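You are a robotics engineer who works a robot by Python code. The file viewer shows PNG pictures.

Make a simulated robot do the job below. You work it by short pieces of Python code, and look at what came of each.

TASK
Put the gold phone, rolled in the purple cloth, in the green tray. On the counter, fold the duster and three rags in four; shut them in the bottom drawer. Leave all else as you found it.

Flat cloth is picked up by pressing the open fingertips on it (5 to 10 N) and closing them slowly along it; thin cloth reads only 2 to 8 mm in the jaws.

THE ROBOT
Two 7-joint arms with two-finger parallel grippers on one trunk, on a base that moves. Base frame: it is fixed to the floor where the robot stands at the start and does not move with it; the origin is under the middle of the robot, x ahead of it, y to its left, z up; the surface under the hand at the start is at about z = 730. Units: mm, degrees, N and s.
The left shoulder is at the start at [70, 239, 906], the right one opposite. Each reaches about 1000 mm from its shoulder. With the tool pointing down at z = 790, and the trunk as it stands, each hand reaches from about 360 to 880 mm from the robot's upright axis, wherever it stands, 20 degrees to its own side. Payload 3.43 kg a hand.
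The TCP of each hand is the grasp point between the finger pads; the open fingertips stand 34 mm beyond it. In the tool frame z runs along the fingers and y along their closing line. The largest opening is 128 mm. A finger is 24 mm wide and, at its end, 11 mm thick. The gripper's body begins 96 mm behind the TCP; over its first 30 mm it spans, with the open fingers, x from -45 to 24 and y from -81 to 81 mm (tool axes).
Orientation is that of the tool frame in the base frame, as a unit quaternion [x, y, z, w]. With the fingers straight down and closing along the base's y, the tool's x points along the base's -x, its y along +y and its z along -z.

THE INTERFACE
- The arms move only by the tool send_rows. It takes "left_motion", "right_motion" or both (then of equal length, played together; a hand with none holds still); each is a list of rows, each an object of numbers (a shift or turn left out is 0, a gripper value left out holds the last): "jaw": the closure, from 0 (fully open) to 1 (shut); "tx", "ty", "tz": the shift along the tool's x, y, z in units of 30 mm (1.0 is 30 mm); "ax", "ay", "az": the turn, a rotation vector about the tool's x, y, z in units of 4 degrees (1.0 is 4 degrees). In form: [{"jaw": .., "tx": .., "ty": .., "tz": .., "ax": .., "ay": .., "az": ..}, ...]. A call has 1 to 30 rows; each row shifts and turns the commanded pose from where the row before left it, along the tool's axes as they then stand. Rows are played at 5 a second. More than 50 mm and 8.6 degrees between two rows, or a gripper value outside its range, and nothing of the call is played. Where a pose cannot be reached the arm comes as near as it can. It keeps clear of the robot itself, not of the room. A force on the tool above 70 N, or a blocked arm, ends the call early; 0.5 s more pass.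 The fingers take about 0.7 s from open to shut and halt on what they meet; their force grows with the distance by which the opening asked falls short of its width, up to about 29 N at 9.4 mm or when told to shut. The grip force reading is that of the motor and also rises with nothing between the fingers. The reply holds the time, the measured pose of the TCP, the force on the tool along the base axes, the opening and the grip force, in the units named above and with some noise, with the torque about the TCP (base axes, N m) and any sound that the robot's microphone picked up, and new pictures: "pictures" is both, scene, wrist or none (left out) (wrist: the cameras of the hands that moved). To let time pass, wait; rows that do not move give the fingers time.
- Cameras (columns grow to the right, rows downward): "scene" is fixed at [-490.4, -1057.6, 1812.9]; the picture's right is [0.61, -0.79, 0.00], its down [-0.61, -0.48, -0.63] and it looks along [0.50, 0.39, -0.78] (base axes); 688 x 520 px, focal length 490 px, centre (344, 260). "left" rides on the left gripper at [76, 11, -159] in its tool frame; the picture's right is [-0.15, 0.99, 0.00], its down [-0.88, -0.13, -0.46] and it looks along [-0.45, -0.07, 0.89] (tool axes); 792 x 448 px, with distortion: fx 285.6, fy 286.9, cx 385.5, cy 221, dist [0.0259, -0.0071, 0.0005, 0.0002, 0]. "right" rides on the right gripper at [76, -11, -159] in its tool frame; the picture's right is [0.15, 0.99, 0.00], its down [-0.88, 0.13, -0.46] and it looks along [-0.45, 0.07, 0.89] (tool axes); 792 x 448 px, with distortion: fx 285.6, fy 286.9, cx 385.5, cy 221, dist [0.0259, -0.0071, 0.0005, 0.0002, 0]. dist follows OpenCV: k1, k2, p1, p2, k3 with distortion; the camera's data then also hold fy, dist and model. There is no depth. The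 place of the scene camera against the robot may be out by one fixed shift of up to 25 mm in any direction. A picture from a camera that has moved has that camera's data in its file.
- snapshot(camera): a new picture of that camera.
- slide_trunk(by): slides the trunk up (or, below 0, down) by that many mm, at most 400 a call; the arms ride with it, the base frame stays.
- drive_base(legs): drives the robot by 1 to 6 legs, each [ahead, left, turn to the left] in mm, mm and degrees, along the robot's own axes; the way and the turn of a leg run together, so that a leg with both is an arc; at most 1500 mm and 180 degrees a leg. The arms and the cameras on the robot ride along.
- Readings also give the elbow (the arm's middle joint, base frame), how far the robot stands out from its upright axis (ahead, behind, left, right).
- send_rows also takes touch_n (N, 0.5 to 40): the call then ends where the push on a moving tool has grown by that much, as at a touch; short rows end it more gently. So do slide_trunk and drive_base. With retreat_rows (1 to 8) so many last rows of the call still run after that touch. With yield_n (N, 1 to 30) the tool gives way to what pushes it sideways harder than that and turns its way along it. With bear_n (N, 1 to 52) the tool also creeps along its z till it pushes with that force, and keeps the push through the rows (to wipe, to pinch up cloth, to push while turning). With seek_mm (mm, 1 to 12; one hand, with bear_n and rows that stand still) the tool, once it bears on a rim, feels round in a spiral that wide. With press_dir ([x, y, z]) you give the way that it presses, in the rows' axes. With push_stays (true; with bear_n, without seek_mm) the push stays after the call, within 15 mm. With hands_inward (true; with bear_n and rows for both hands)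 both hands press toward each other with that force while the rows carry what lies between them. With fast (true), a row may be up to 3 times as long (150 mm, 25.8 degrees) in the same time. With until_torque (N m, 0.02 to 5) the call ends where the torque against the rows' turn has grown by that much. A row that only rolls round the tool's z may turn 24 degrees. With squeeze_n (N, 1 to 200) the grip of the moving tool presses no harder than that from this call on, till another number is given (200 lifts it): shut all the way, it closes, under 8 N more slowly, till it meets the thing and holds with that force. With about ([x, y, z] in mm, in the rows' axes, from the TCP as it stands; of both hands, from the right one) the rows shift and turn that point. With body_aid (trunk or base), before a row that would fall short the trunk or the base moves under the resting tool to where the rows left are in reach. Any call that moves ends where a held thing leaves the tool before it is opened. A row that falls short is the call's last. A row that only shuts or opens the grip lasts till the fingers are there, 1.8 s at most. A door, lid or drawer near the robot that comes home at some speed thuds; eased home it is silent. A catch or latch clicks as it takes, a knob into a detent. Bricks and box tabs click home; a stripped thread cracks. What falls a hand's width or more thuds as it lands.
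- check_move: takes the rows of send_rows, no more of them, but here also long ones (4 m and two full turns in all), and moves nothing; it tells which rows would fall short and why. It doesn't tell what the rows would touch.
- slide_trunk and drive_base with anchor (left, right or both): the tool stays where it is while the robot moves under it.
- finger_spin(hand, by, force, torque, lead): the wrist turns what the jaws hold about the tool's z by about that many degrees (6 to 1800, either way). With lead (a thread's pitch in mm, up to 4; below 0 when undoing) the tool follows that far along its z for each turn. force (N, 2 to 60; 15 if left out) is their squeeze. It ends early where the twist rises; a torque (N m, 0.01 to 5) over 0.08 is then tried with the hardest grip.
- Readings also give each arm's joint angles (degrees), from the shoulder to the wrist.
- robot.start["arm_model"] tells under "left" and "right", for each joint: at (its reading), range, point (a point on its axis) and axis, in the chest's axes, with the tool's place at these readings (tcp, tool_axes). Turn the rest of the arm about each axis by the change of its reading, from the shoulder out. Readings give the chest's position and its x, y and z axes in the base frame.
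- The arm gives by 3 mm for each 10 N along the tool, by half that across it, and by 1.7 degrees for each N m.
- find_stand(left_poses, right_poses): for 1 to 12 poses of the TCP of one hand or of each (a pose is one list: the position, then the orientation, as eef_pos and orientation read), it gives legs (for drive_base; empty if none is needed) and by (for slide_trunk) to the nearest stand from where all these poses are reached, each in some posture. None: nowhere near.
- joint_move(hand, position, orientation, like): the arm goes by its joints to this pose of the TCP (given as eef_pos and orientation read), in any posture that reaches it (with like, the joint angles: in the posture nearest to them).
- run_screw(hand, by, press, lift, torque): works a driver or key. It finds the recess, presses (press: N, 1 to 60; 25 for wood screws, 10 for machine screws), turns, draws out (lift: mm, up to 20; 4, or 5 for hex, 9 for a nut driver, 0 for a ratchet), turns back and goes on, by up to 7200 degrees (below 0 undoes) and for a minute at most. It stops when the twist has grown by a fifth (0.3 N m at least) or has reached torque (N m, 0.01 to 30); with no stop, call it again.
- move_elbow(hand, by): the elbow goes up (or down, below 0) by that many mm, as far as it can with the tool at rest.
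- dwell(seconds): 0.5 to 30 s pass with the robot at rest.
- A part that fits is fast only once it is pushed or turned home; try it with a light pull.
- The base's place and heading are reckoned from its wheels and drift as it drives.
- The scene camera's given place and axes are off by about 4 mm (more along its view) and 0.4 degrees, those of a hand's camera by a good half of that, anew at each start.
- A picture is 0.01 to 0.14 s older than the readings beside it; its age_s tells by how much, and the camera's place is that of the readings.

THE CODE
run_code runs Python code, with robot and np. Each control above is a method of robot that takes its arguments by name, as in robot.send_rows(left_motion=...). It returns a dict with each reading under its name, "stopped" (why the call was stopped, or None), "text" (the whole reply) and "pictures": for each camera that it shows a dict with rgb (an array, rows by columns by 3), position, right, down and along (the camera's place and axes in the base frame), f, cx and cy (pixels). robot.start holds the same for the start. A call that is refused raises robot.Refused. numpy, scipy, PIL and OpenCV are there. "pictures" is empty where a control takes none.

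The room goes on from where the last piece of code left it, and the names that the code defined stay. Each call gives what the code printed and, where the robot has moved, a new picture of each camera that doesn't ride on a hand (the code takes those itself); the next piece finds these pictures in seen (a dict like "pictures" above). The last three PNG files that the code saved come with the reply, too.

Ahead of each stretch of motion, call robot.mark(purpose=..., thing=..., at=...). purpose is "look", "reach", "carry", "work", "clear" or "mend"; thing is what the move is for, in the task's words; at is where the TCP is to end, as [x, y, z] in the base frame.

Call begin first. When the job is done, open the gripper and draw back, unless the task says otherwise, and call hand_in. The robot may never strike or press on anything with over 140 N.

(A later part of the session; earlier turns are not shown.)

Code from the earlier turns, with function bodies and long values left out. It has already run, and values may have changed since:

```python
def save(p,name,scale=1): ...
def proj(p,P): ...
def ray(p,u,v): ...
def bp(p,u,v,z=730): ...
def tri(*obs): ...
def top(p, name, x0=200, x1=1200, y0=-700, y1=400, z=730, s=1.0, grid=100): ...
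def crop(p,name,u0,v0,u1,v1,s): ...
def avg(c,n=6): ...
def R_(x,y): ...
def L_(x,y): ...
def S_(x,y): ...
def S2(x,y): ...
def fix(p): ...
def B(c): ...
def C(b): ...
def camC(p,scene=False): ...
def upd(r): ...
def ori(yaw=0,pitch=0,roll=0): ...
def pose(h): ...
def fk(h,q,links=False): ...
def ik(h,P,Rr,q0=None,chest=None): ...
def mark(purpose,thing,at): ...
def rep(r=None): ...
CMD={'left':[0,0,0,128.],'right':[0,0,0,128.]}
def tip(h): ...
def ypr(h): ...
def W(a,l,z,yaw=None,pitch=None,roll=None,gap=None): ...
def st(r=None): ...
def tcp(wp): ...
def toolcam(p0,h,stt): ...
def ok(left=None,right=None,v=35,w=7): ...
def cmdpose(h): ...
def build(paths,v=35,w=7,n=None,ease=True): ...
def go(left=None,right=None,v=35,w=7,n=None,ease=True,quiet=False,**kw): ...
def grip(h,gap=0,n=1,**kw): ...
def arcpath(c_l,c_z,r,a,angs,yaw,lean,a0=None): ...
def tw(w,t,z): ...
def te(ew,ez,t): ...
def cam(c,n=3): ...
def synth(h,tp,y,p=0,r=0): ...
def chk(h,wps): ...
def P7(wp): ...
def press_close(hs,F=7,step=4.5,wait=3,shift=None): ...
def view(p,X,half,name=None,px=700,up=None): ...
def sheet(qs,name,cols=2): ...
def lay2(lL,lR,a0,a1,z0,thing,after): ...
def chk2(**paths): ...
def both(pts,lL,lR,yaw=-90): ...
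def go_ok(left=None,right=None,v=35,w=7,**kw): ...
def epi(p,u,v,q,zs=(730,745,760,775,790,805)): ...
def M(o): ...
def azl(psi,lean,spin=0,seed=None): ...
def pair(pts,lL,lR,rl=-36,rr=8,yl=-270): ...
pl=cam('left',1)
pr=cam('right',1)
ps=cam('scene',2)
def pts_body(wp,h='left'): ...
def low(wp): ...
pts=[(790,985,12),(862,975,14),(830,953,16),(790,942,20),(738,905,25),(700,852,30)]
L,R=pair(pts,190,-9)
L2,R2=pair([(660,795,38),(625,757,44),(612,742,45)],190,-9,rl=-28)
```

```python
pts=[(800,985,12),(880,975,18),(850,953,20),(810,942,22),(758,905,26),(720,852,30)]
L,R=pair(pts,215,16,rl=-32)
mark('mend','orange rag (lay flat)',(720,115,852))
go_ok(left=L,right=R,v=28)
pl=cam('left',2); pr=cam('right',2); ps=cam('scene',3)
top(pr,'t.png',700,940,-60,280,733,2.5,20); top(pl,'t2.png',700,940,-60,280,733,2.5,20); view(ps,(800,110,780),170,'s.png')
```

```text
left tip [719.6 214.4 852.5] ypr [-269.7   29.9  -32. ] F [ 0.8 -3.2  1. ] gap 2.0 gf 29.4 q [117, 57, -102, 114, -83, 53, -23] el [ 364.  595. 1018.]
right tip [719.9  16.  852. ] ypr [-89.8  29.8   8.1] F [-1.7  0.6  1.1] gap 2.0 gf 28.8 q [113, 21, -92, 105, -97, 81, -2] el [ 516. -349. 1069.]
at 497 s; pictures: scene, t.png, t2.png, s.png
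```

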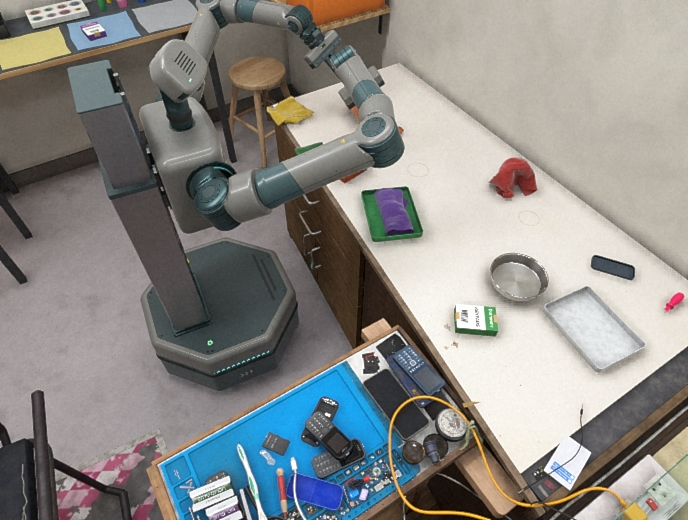

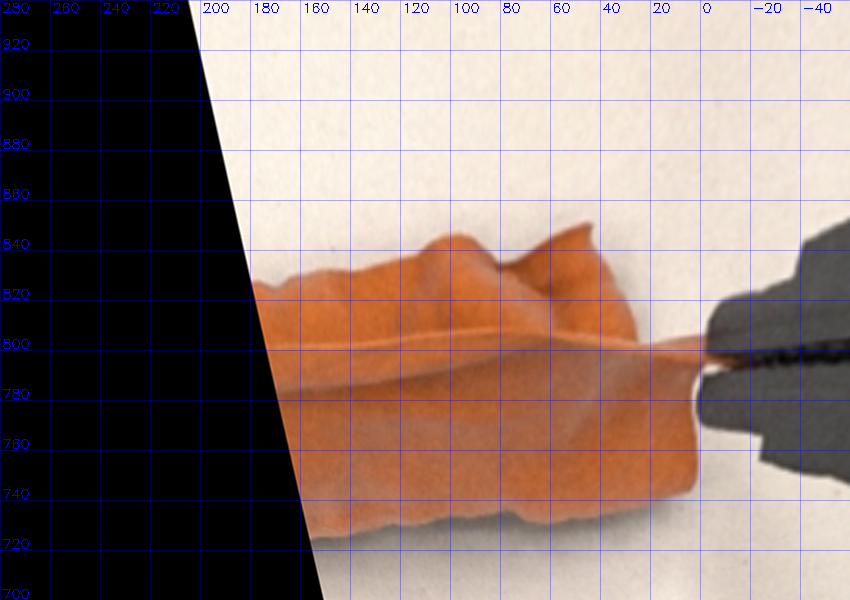

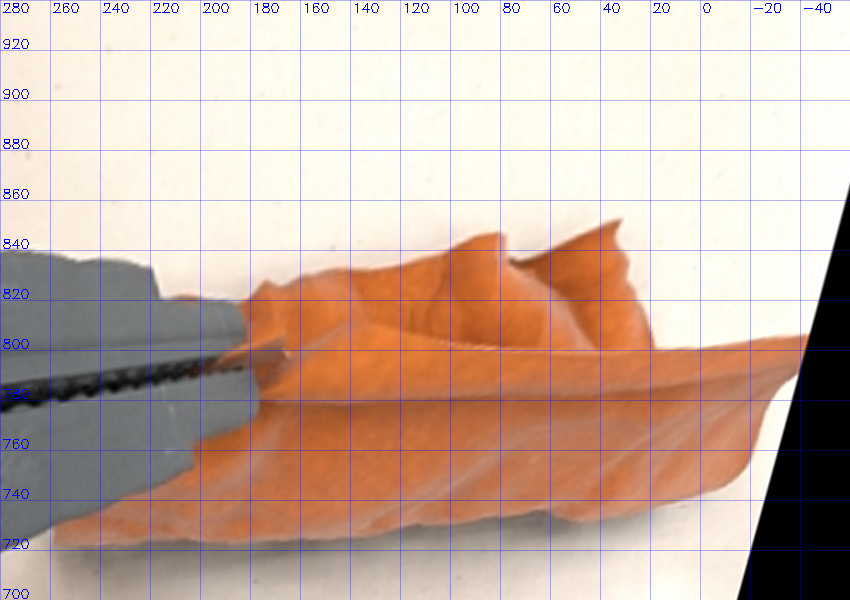

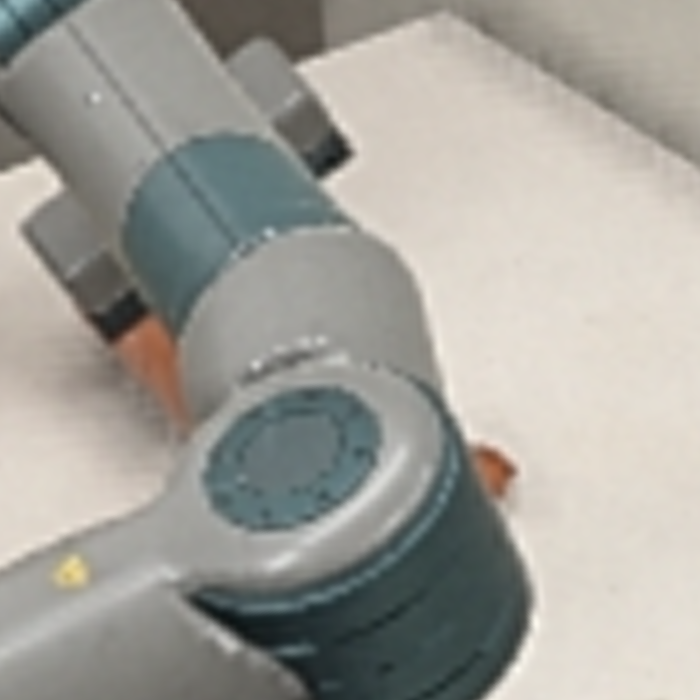

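```python
L2,R2=pair([(685,800,34),(655,760,37),(640,742,38)],215,18,rl=-28)
print(low(L2[-1]),low(R2[-1]))
mark('mend','orange rag (lay flat)',(640,115,742))
go_ok(left=L2,right=R2,v=22)
CMD['left'][3]=2;CMD['right'][3]=2
L=[W(638,216,743,-270,38,-28,14),W(622,226,760,-270,32,-26,14),W(630,240,810,-240,22,-20,30)]
R=[W(638,18,743,-90,38,8,14),W(622,16,762,-90,32,8,14),W(640,20,810,-75,22,8,30)]
print(ok(left=L,right=R,v=22))
pl=cam('left',1); pr=cam('right',1)
top(pr,'t.png',620,900,-60,280,733,2.5,20); top(pl,'t2.png',620,900,-60,280,733,2.5,20)
```

```text
[496. 279. 767.] [496. -34. 788.]
left tip [640.8 214.8 744.6] ypr [-270.7   38.2  -28.3] F [ 2.7 -2.3  6.4] gap 2.0 gf 29.6 q [110, 64, -108, 138, -122, 52, 7] el [336. 622. 970.]
right tip [639.8  17.8 742. ] ypr [-90.1  38.    8.1] F [-1.7 -0.2  1.6] gap 2.0 gf 28.8 q [107, 19, -100, 128, -118, 84, 26] el [ 535. -337. 1024.]
True
at 499 s; pictures: scene, t.png, t2.png
```

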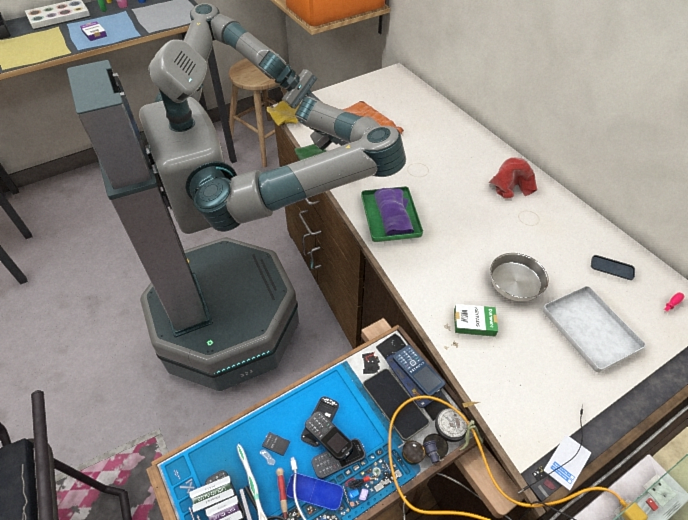

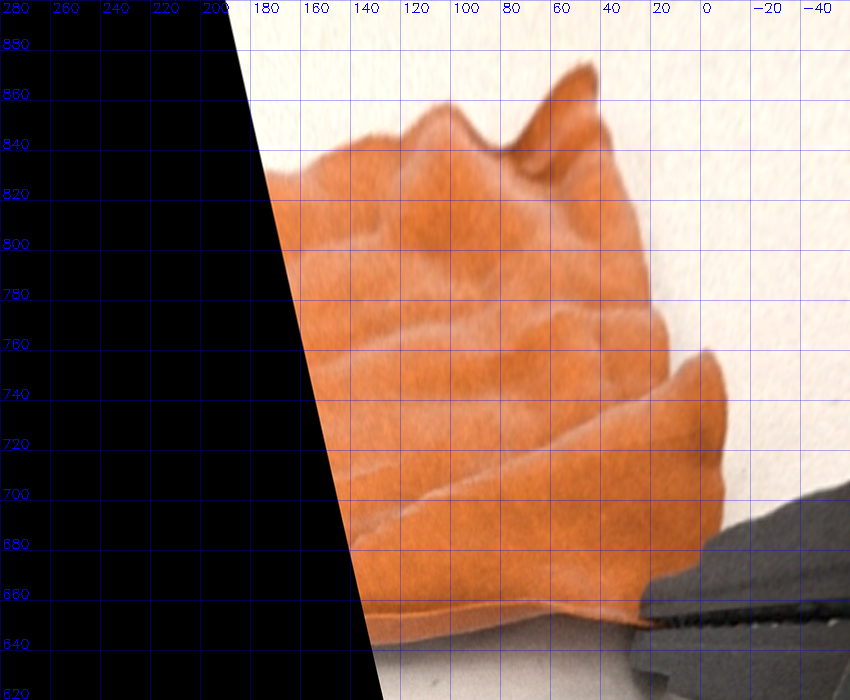

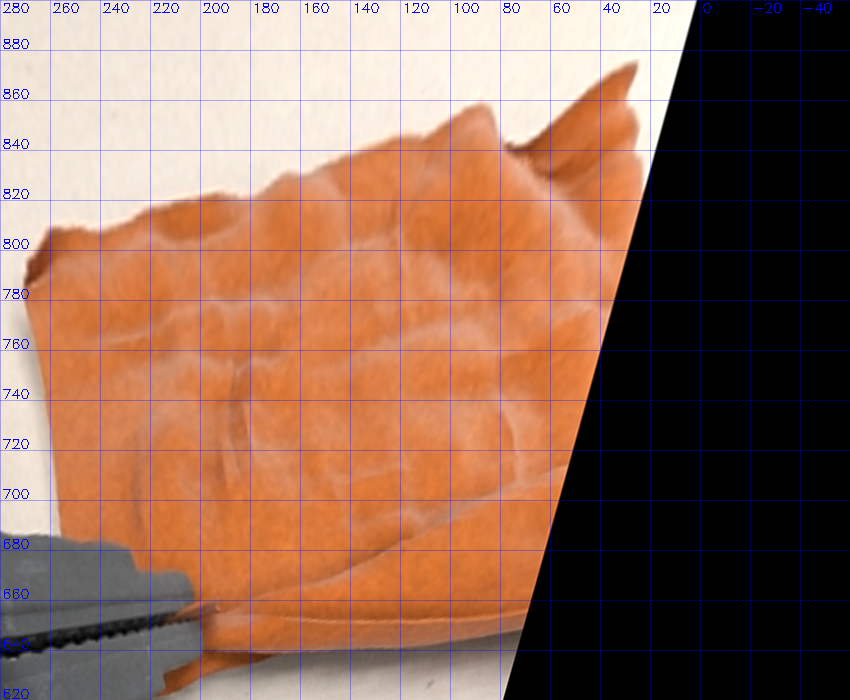

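```python
L2,R2=pair([(630,768,33),(612,762,30),(604,747,29)],219,22,rl=-24)
R2[-1][2]=743
go_ok(left=L2,right=R2,v=14)
pl=cam('left',1); pr=cam('right',1)
top(pr,'t.png',580,900,-60,300,733,2.5,20); top(pl,'t2.png',580,900,-60,300,733,2.5,20)
```

```text
left tip [604.3 219.6 746.3] ypr [-269.6   28.7  -23.8] F [ 1.6 -2.6  1.8] gap 2.0 gf 29.1 q [116, 63, -109, 137, -104, 56, -4] el [332. 620. 992.]
right tip [604.2  22.4 742.8] ypr [-90.   29.    7.9] F [-1.3  0.1  1.4] gap 2.0 gf 28.4 q [108, 20, -96, 128, -107, 82, 23] el [ 532. -339. 1032.]
at 501 s; pictures: scene, t.png, t2.png
```

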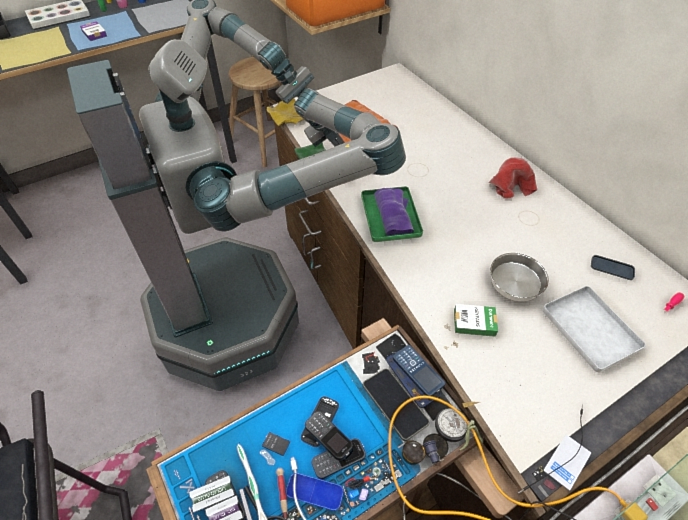

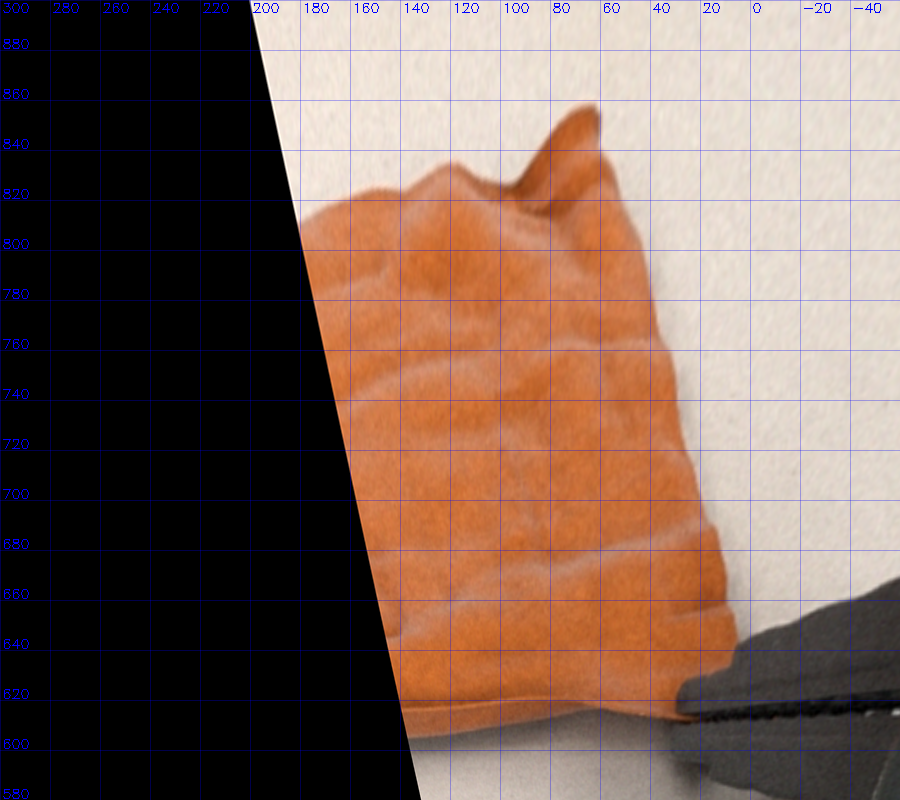

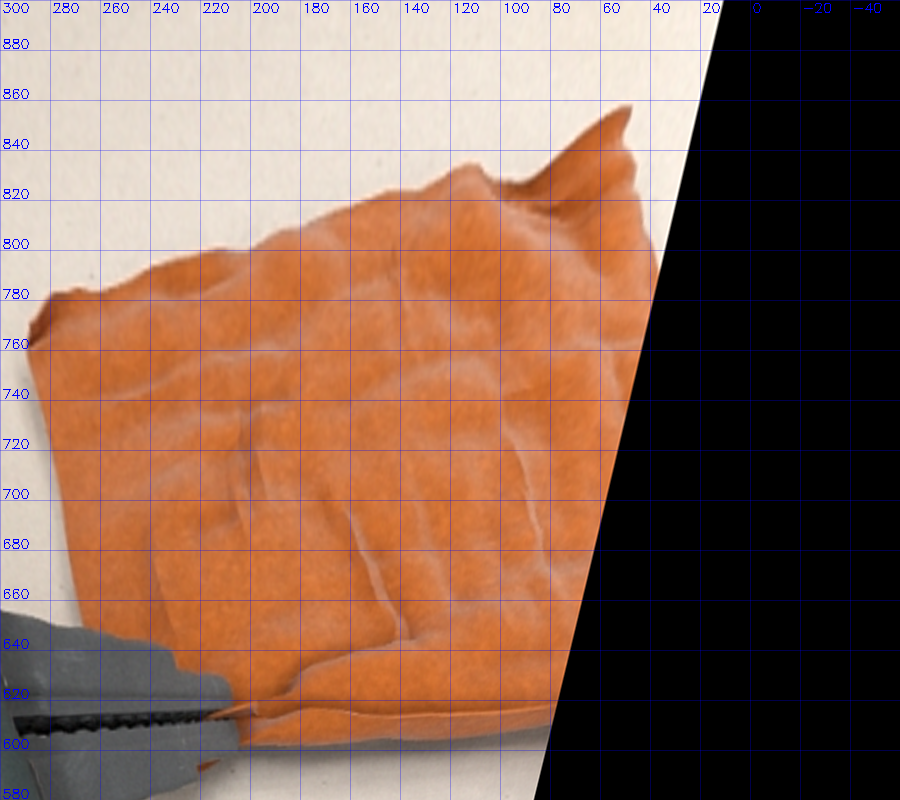

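```python
CMD['left'][3]=2;CMD['right'][3]=2
L=[W(602,221,748,-270,28,-24,16),W(592,232,770,-270,22,-22,16),W(600,240,810,-250,14,-15,30),W(650,250,850,-200,8,-8,46)]
R=[W(602,22,744,-90,29,8,16),W(590,22,765,-90,24,8,16),W(610,26,805,-90,14,4,30),W(690,40,830,-90,4,0,46)]
mark('clear','orange rag',(670,140,840))
go_ok(left=L,right=R,v=24)
pl=cam('left',2); pr=cam('right',2); ps=cam('scene',3)
top(pr,'t.png',520,900,-40,320,733,2.5,20); top(pl,'t2.png',520,900,-40,320,733,2.5,20); view(ps,(700,140,740),190,'s.png')
```

```text
left tip [650.7 247.2 849.6] ypr [-199.9    8.2   -7.9] F [ 0.3 -0.3  0. ] gap 43.9 gf 0.1 q [130, 46, -114, 105, -64, 78, 34] el [ 384.  537. 1105.]
right tip [690.6  37.7 830.2] ypr [-90.2   4.2  -0. ] F [-0.2  0.1  0.9] gap 43.9 gf 0.0 q [111, 11, -91, 82, -75, 94, -18] el [ 536. -273. 1057.]
at 505 s; pictures: scene, t.png, t2.png, s.png
```

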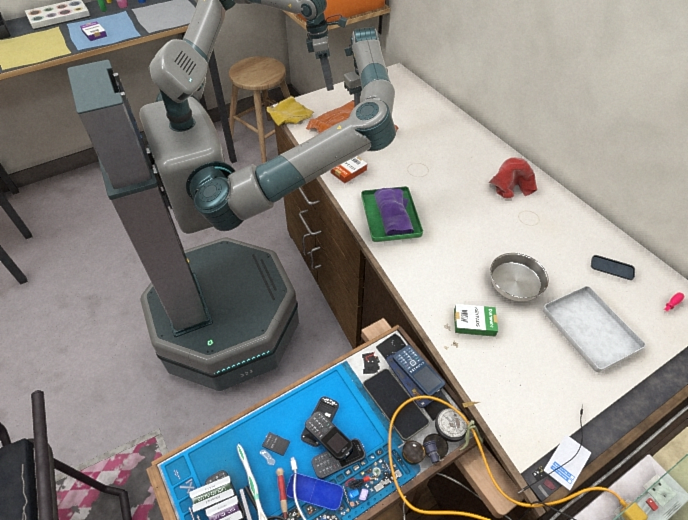

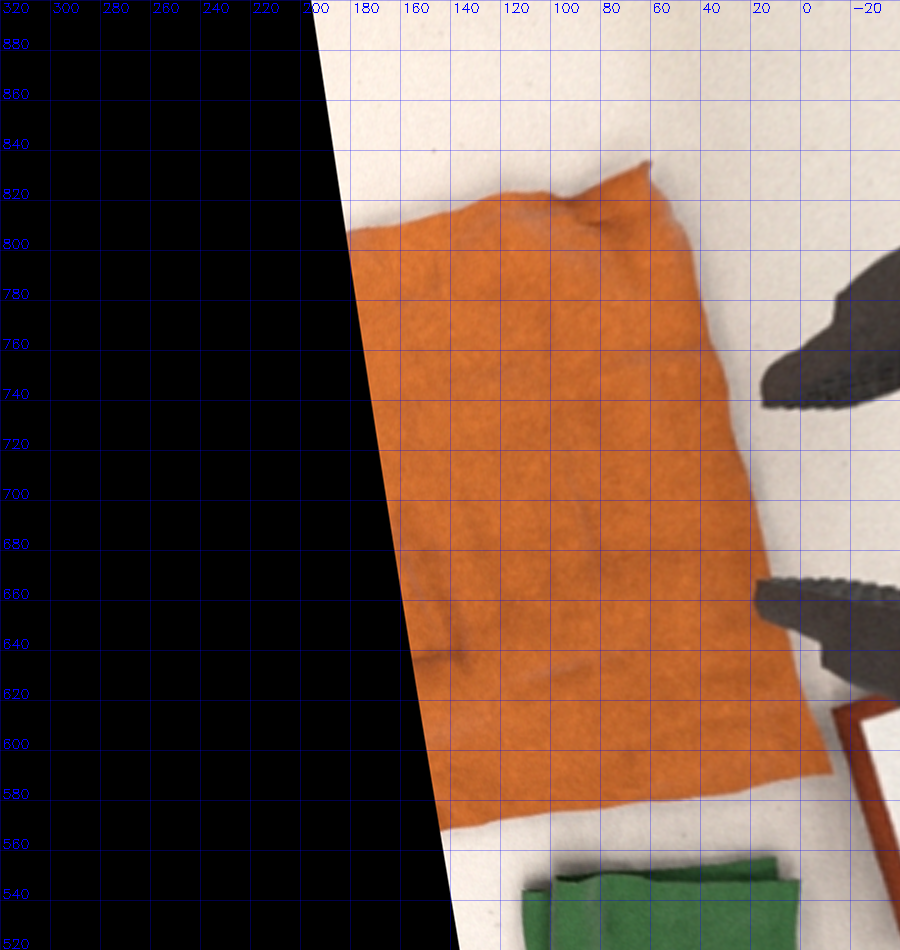

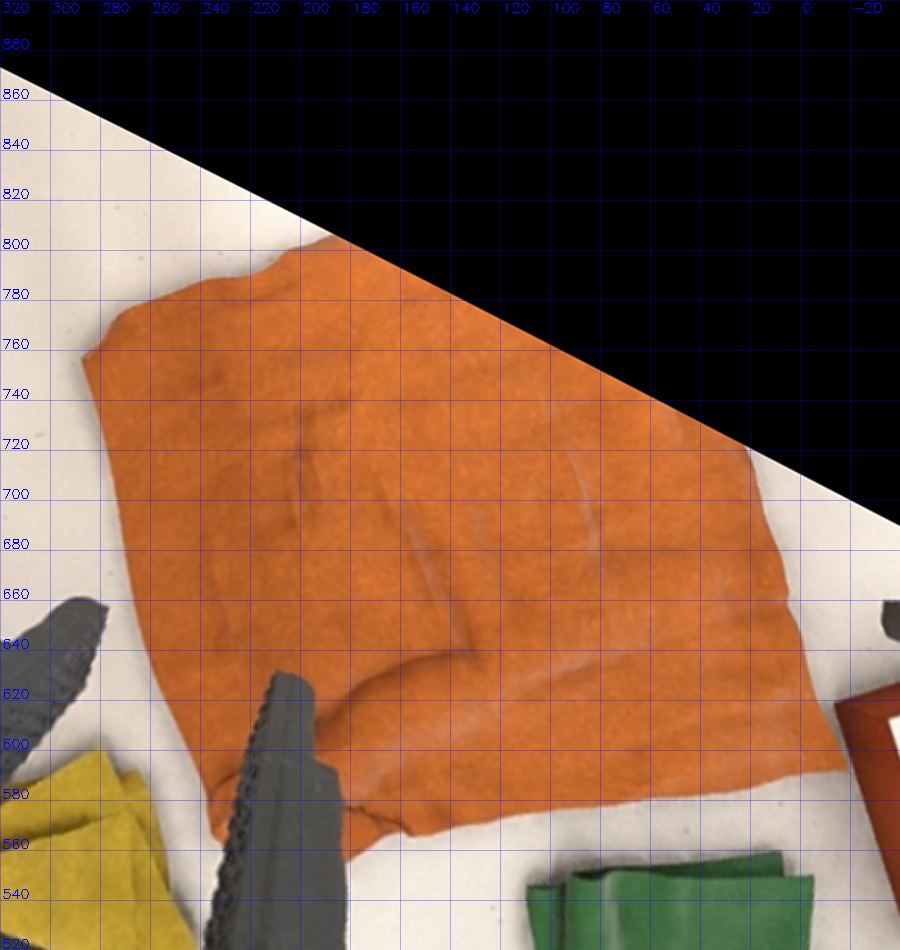

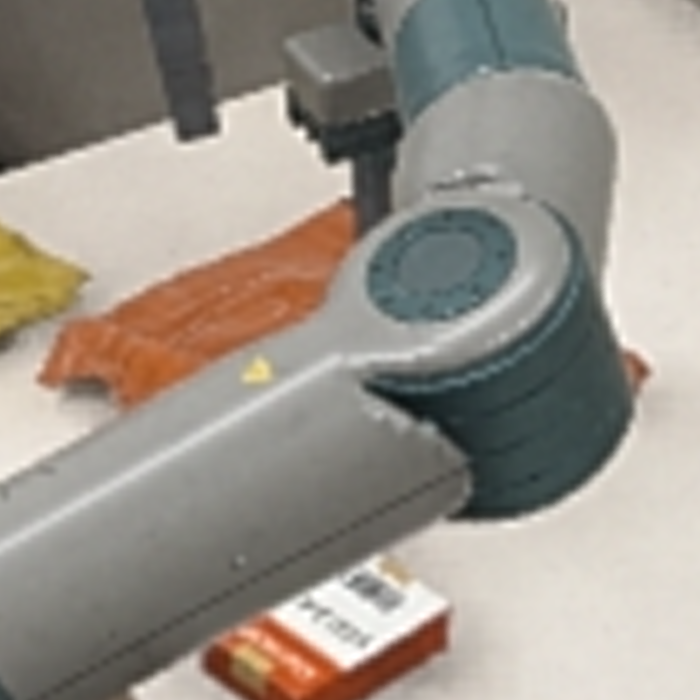

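```python
def seqs(yl,yr):
    Ls=[W(661,249,790,yl,0,0,48),W(661,249,735,yl,0,0,48),W(665,247,850,yl,5,0,0),W(800,222,852,yl-14,25,0,0),W(750,222,800,yl-14,38,0,0),W(695,222,743,yl-14,46,0,0),W(675,222,762,yl-14,40,0,14)]
    Rs=[W(711,39,790,yr,0,0,48),W(711,39,735,yr,0,0,48),W(713,37,850,yr,5,0,0),W(800,7,852,yr-14,25,0,0),W(750,7,800,yr-14,38,0,0),W(695,7,743,yr-14,46,0,0),W(675,7,762,yr-14,40,0,14)]
    return Ls,Rs
for yl,yr in((-76,-76),(-256,-76),(-256,-256)):
    Ls,Rs=seqs(yl,yr); print(yl,yr,chk2(left=Ls,right=Rs))
```

```text
-76 -76 every row is in reach
-256 -76 every row is in reach
-256 -256 right hand would fall short: row 7 (row 7: joint 6, 7 at its end (1 is at the shoulder); short by 29.0 mm and 6.0 degrees; another posture of the arm reaches the last pose; with body_aid the robot looks for a place from which the rows are in reach)
at 505 s; pictures: scene
```

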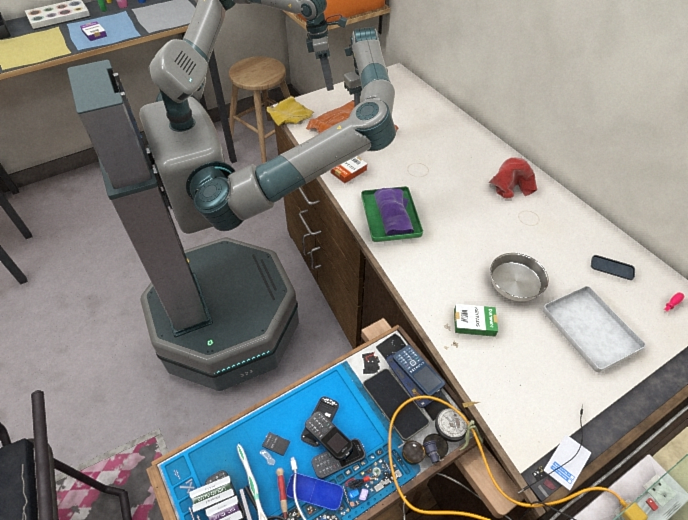

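```python
mark('reach','orange rag (first fold)',(686,144,790))
go_ok(left=[W(655,252,830,-140,3,-3,48),W(658,250,795,-76,0,0,48)],right=[W(702,38,815,-83,2,0,48),W(711,39,795,-76,0,0,48)],v=24,w=8)
pl=cam('left',2); pr=cam('right',2)
top(pr,'t.png',520,900,-40,320,733,2.5,20); top(pl,'t2.png',500,860,100,340,733,2.5,20)
```

```text
left tip [657.2 249.7 795.2] ypr [-76.1  -0.2   0.1] F [ 0.  -0.1  0.1] gap 46.9 gf 0.1 q [132, 35, -129, 100, -58, 75, 152] el [ 414.  477. 1138.]
right tip [711.   38.9 795.2] ypr [-76.1  -0.1   0. ] F [0.3 0.4 0.6] gap 46.9 gf 0.0 q [106, 9, -91, 75, -75, 96, -37] el [ 548. -258. 1026.]
at 509 s; pictures: scene, t.png, t2.png
```

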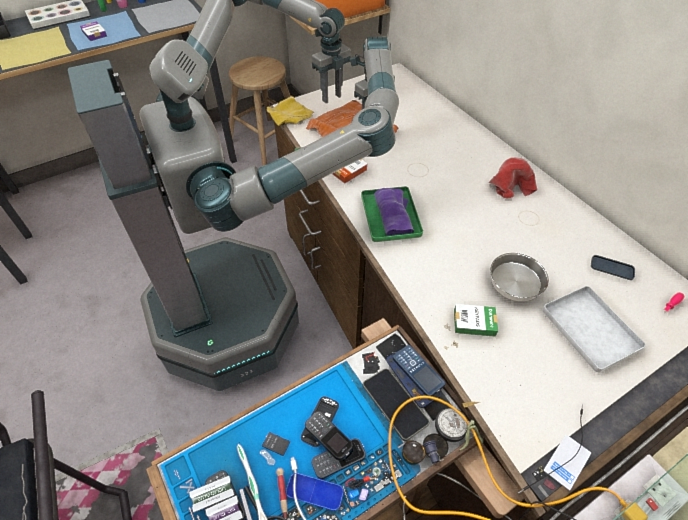

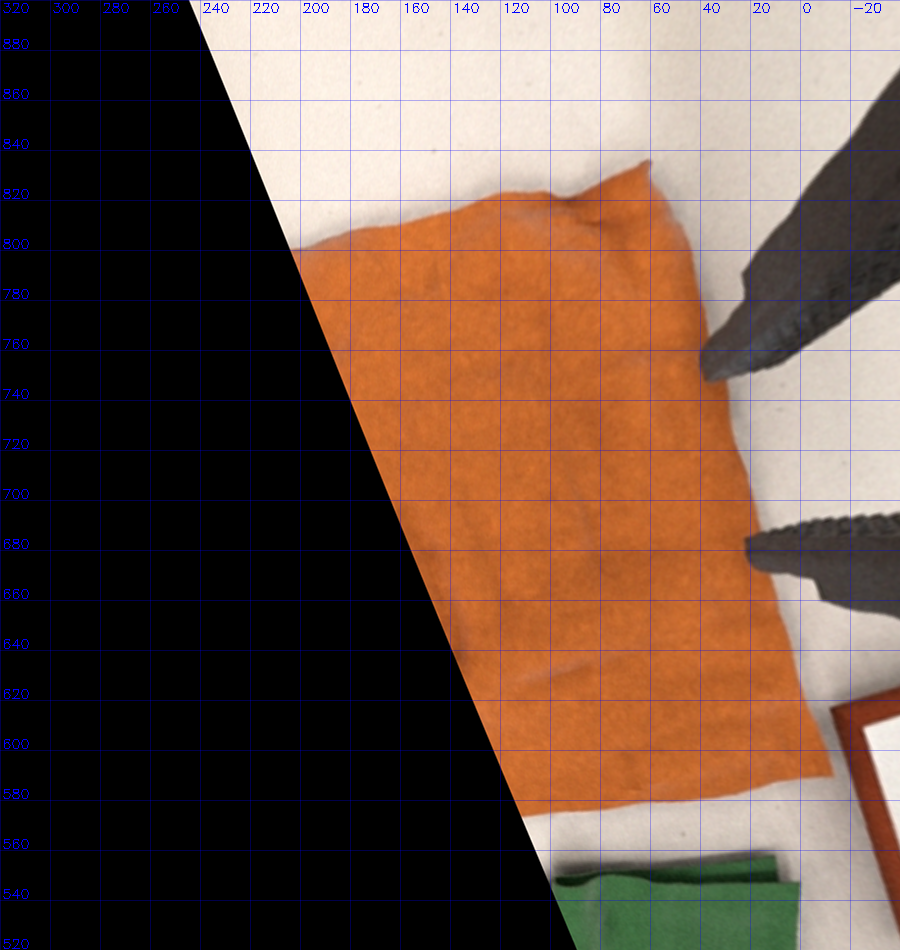

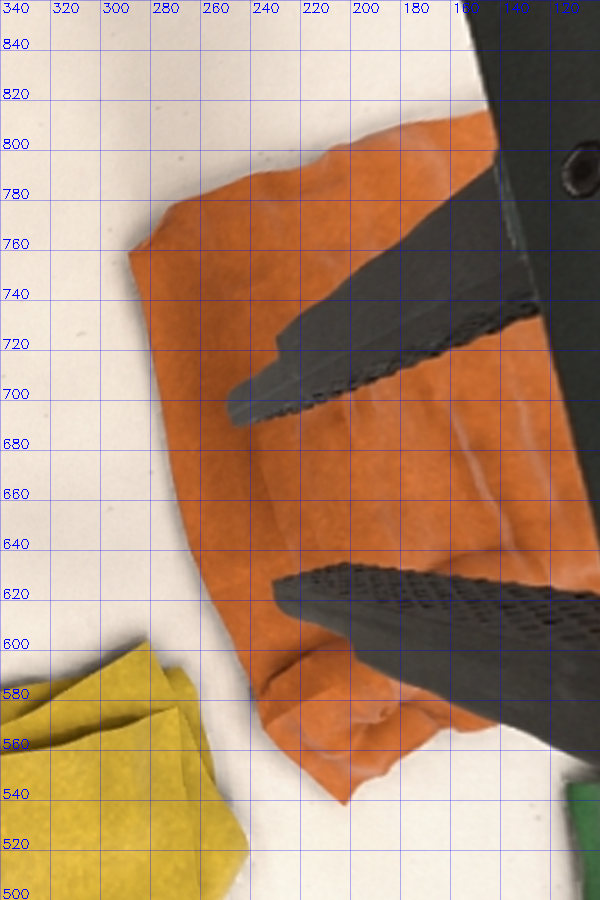

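```python
mark('reach','orange rag (first fold)',(680,144,734))
go_ok(left=[W(650,248,735,-74,0,0,48)],right=[W(711,39,735,-75,0,0,48)],v=16)
r=press_close(['left','right'],F=7,step=4.5,wait=3,shift={'left':(1,0),'right':(1,0)})
pl=cam('left',2); pr=cam('right',2)
top(pr,'t.png',520,900,-40,320,733,2.5,20); top(pl,'t2.png',500,860,100,340,733,2.5,20)
```

```text
left tip [650.1 248.1 735.1] ypr [-73.9   0.3  -0.2] F [ 0.3 -0.8 -0.8] gap 46.9 gf 0.1 q [129, 36, -131, 105, -63, 68, 158] el [ 427.  483. 1116.]
right tip [710.6  39.1 734.7] ypr [-75.2  -0.2  -0.2] F [0.3 0.  0.6] gap 46.9 gf 0.2 q [102, 9, -93, 78, -79, 92, -36] el [ 556. -263.  992.]
took 13.3
left tip [651.2 247.5 731.6] ypr [-74.2   0.2  -0.3] F [ 0.2 -0.6  7.9] gap 2.9 gf 14.3 q [128, 36, -131, 105, -63, 68, 158] el [ 429.  483. 1113.]
right tip [711.4  38.4 731.3] ypr [-74.7   0.4  -0.2] F [1.3 0.5 6.1] gap 2.7 gf 10.1 q [101, 10, -93, 78, -79, 91, -36] el [ 556. -264.  990.]
at 524 s; pictures: scene, t.png, t2.png
```

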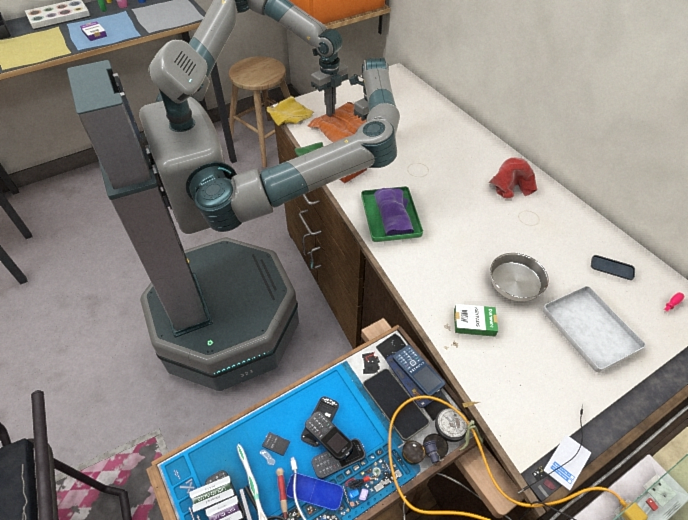

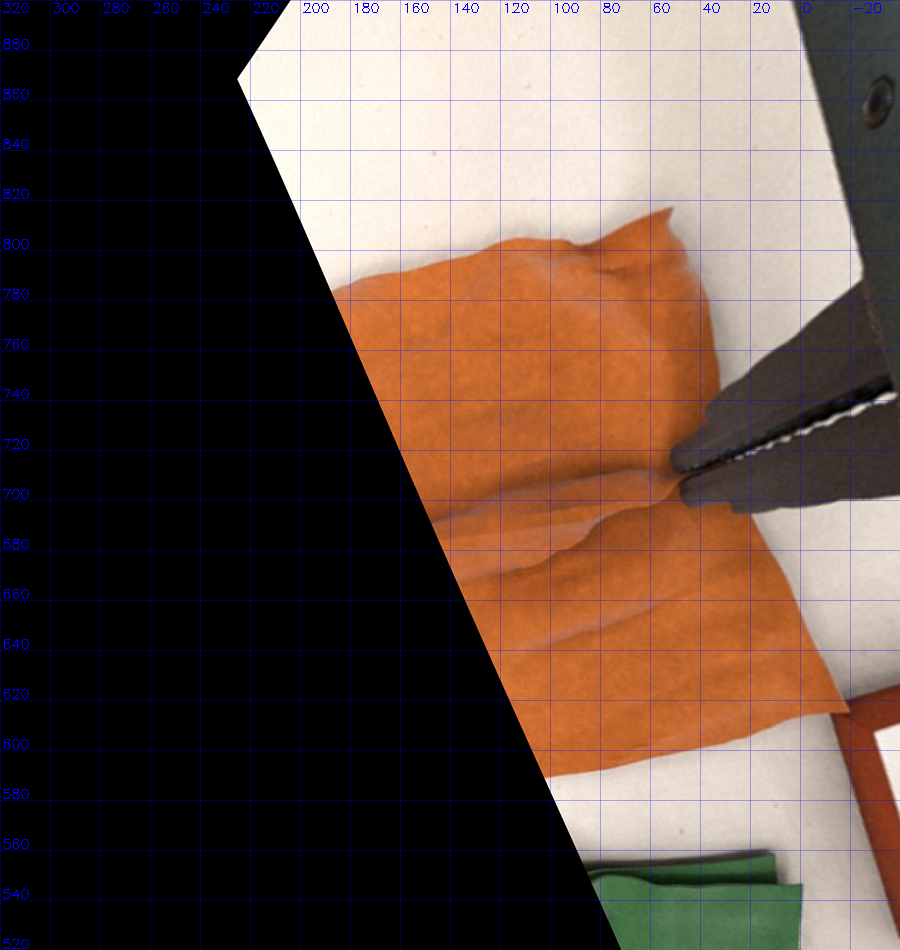

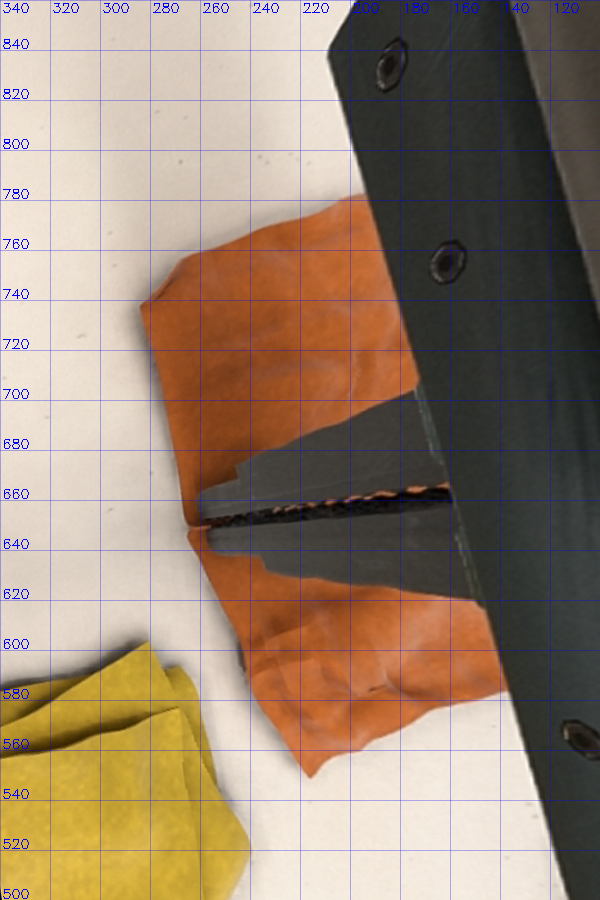

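```python
L=[W(653,247,775,-74,0,0,0),W(668,246,835,-76,3,0,0),W(740,244,858,-84,12,0,0)]
R=[W(712,38,775,-75,0,0,0),W(722,35,835,-76,3,0,0),W(765,28,858,-84,12,0,0)]
for a,z,p in [(822,852,22),(803,828,29),(772,808,36),(732,772,41),(703,743,44)]:
    L.append(W(a,242,z,-90,p,0,0)); R.append(W(a,25,z,-90,p,0,0))
print(low(L[-1]),low(R[-1]))
mark('work','orange rag (first fold)',(703,133,743))
go_ok(left=L,right=R,v=24)
pl=cam('left',2); pr=cam('right',2)
top(pr,'t.png',640,900,-40,320,733,2.5,20); top(pl,'t2.png',640,900,100,340,733,2.5,20)
```

```text
[554. 197. 780.] [554. -20. 780.]
left tip [703.8 242.4 742.7] ypr [-90.2  44.   -0. ] F [ 0.4 -0.4  0.4] gap 2.6 gf 13.5 q [96, 51, -92, 132, -129, 83, 173] el [421. 567. 938.]
right tip [703.5  25.2 742.4] ypr [-90.   43.4  -0.1] F [-1.3 -2.   2. ] gap 2.9 gf 9.8 q [108, 14, -104, 118, -122, 85, 19] el [ 542. -300. 1029.]
at 529 s; pictures: scene, t.png, t2.png
```

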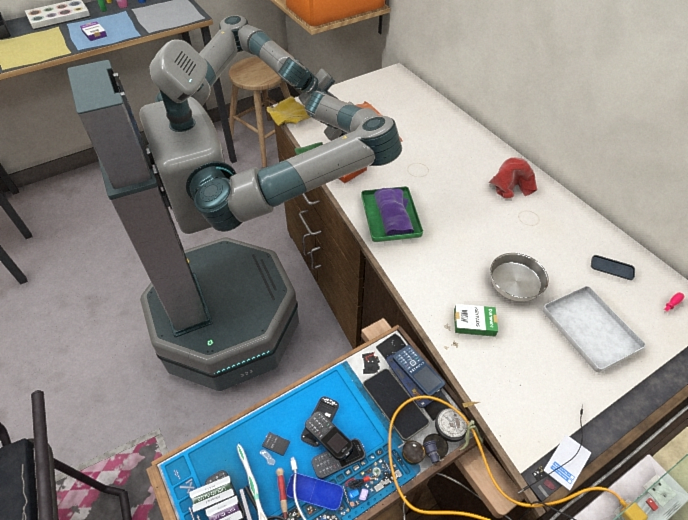

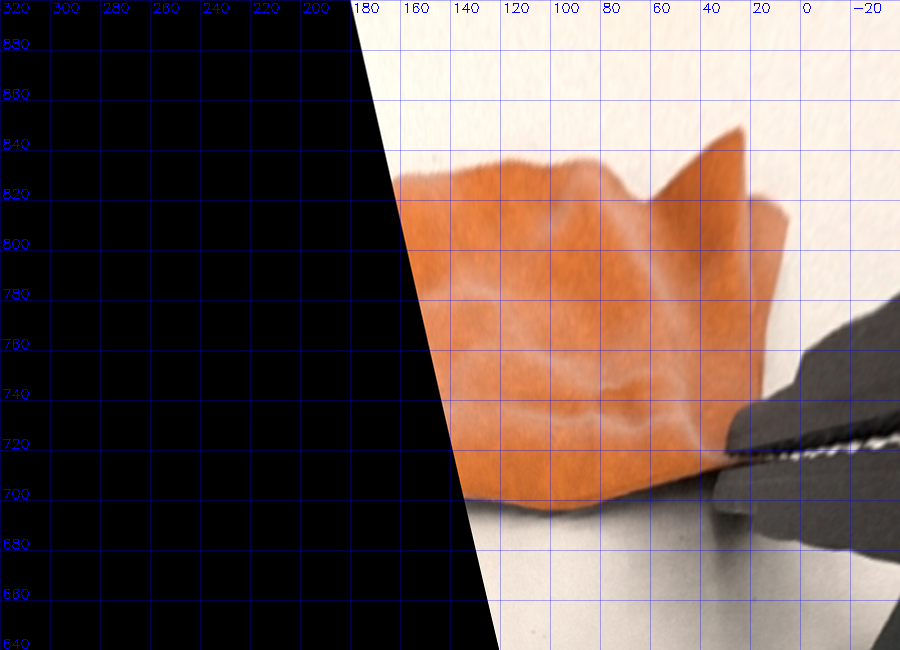

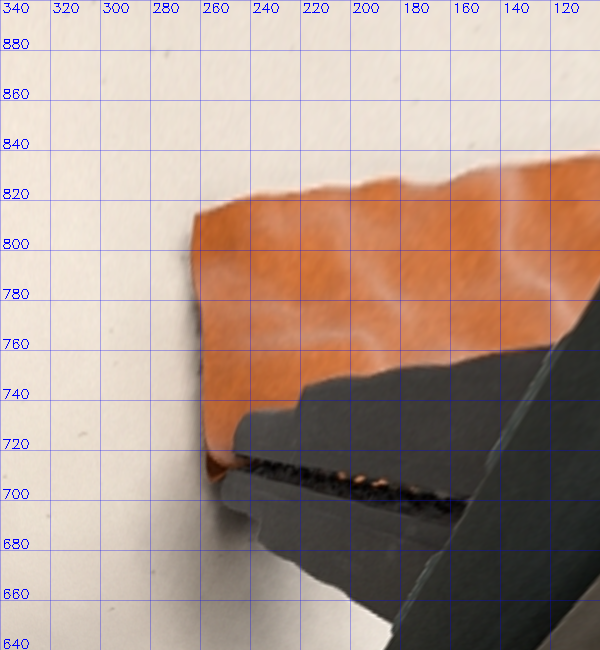

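```python
CMD['left'][3]=2.6;CMD['right'][3]=2.9
L=[W(701,242,744,-91,43,0,16),W(683,244,760,-96,36,0,16),W(665,255,790,-105,24,0,20),W(610,330,840,-125,10,0,30),W(540,430,880,-150,0,0,40)]
R=[W(701,25,744,-90,43,0,16),W(683,25,760,-90,37,0,16),W(672,35,785,-100,25,0,25),W(690,85,800,-140,10,0,60),W(705,133,785,-180,0,0,90)]
print(ok(left=L,right=R,v=28,w=8))
S2=[W(705,133,733,-180,0,0,0),W(700,133,838,-170,3,0,0),W(607,136,832,-90,34,0,0),W(567,136,802,-90,42,0,0),W(515,136,765,-90,45,0,0),W(472,136,742,-90,45,0,0),W(446,136,763,-90,31,0,18),W(436,136,783,-90,20,0,18)]
print(chk2(left=L+[L[-1]]*len(S2),right=R+S2))
```

```text
True
every row is in reach
at 529 s; pictures: scene
```

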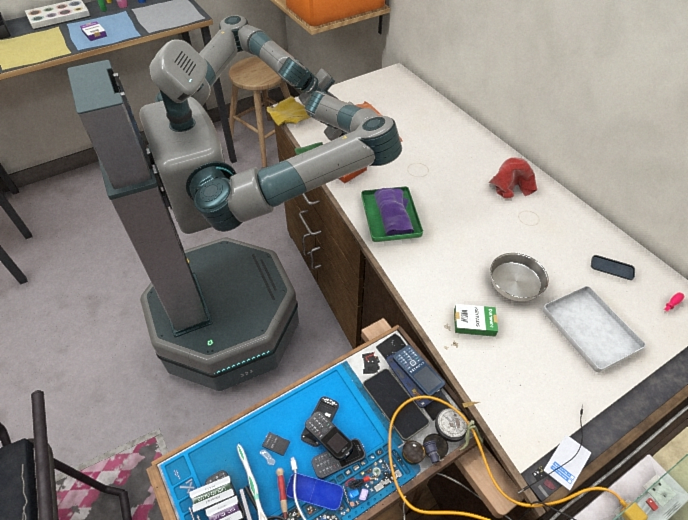

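```python
L[-1]=W(515,420,880,-140,0,0,40)
mark('clear','orange rag (first fold)',(705,133,785))
go_ok(left=L,right=R,v=28,w=8)
pr=cam('right',2); ps=cam('scene',3)
top(pr,'t.png',640,900,-40,320,733,2.5,20); view(ps,(740,130,740),190,'s.png')
```

```text
left tip [514.1 419.  880.7] ypr [-139.8   -0.2    0.1] F [ 0.4 -0.4 -0.9] gap 40.7 gf 0.1 q [122, 67, -89, 113, -65, 113, 91] el [ 294.  634. 1012.]
right tip [704.1 132.7 785.5] ypr [-180.2    0.     0.4] F [0.1 0.2 0.4] gap 90.2 gf 0.0 q [106, -3, -92, 64, -74, 94, 68] el [ 546. -170. 1023.]
at 534 s; pictures: scene, t.png, s.png
```

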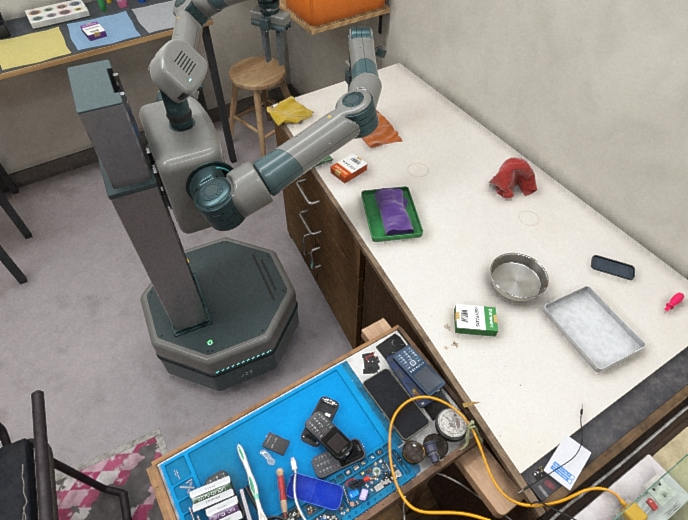

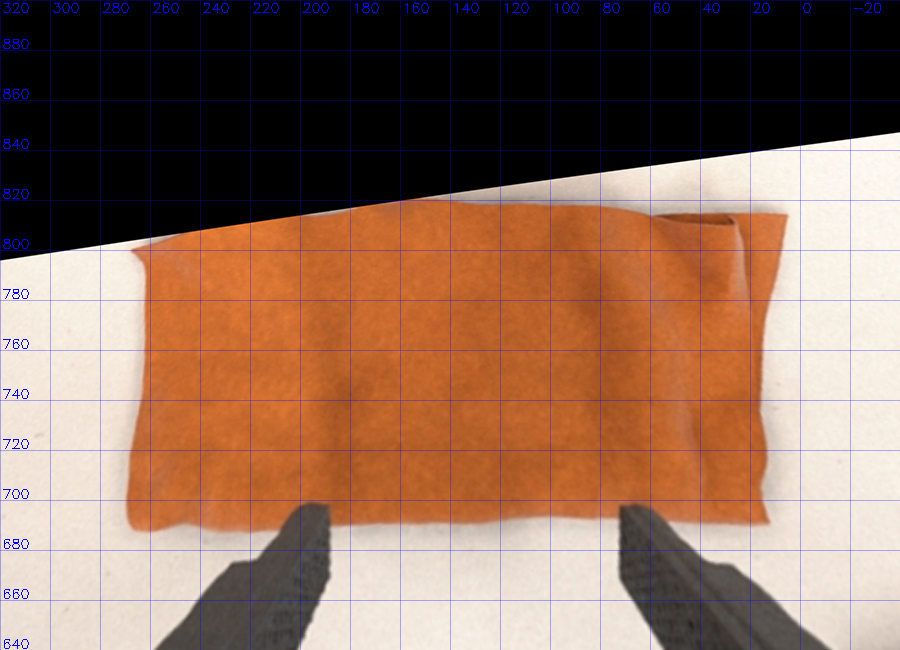

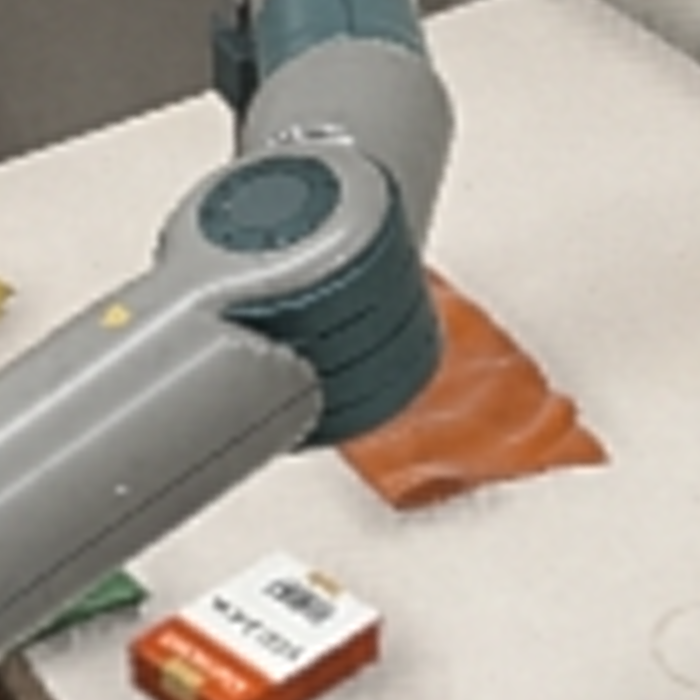

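```python
mark('reach','orange rag (second fold)',(711,139,734))
go_ok(right=[W(711,139,736,-181,0,0,88)],v=16)
r=press_close(['right'],F=7,step=5.5,wait=2,shift={'right':(1,0)})
pr=cam('right',2); save(pr,'r.png',1.5)
```

```text
left tip [514.3 419.  880.6] ypr [-139.8   -0.2    0.1] F [ 0.4 -0.5 -0.9] gap 40.7 gf 0.1 q [122, 67, -89, 113, -65, 113, 91] el [ 294.  634. 1012.]
right tip [710.9 139.2 736.2] ypr [-181.     0.1   -0.2] F [0.5 0.  0.8] gap 87.2 gf 0.0 q [102, -4, -94, 64, -77, 91, 69] el [ 551. -162.  996.]
took 5.3
left tip [514.1 418.8 880.8] ypr [-139.8   -0.2    0.1] F [ 0.4 -0.6 -1.1] gap 40.7 gf 0.0 q [122, 67, -89, 113, -65, 113, 91] el [ 294.  634. 1012.]
right tip [712.9 139.4 731.7] ypr [-181.1    0.4   -0. ] F [ 1.2 -0.1  7.7] gap 3.6 gf 28.7 q [102, -4, -94, 64, -77, 90, 69] el [ 552. -163.  993.]
at 540 s; pictures: scene, r.png
```

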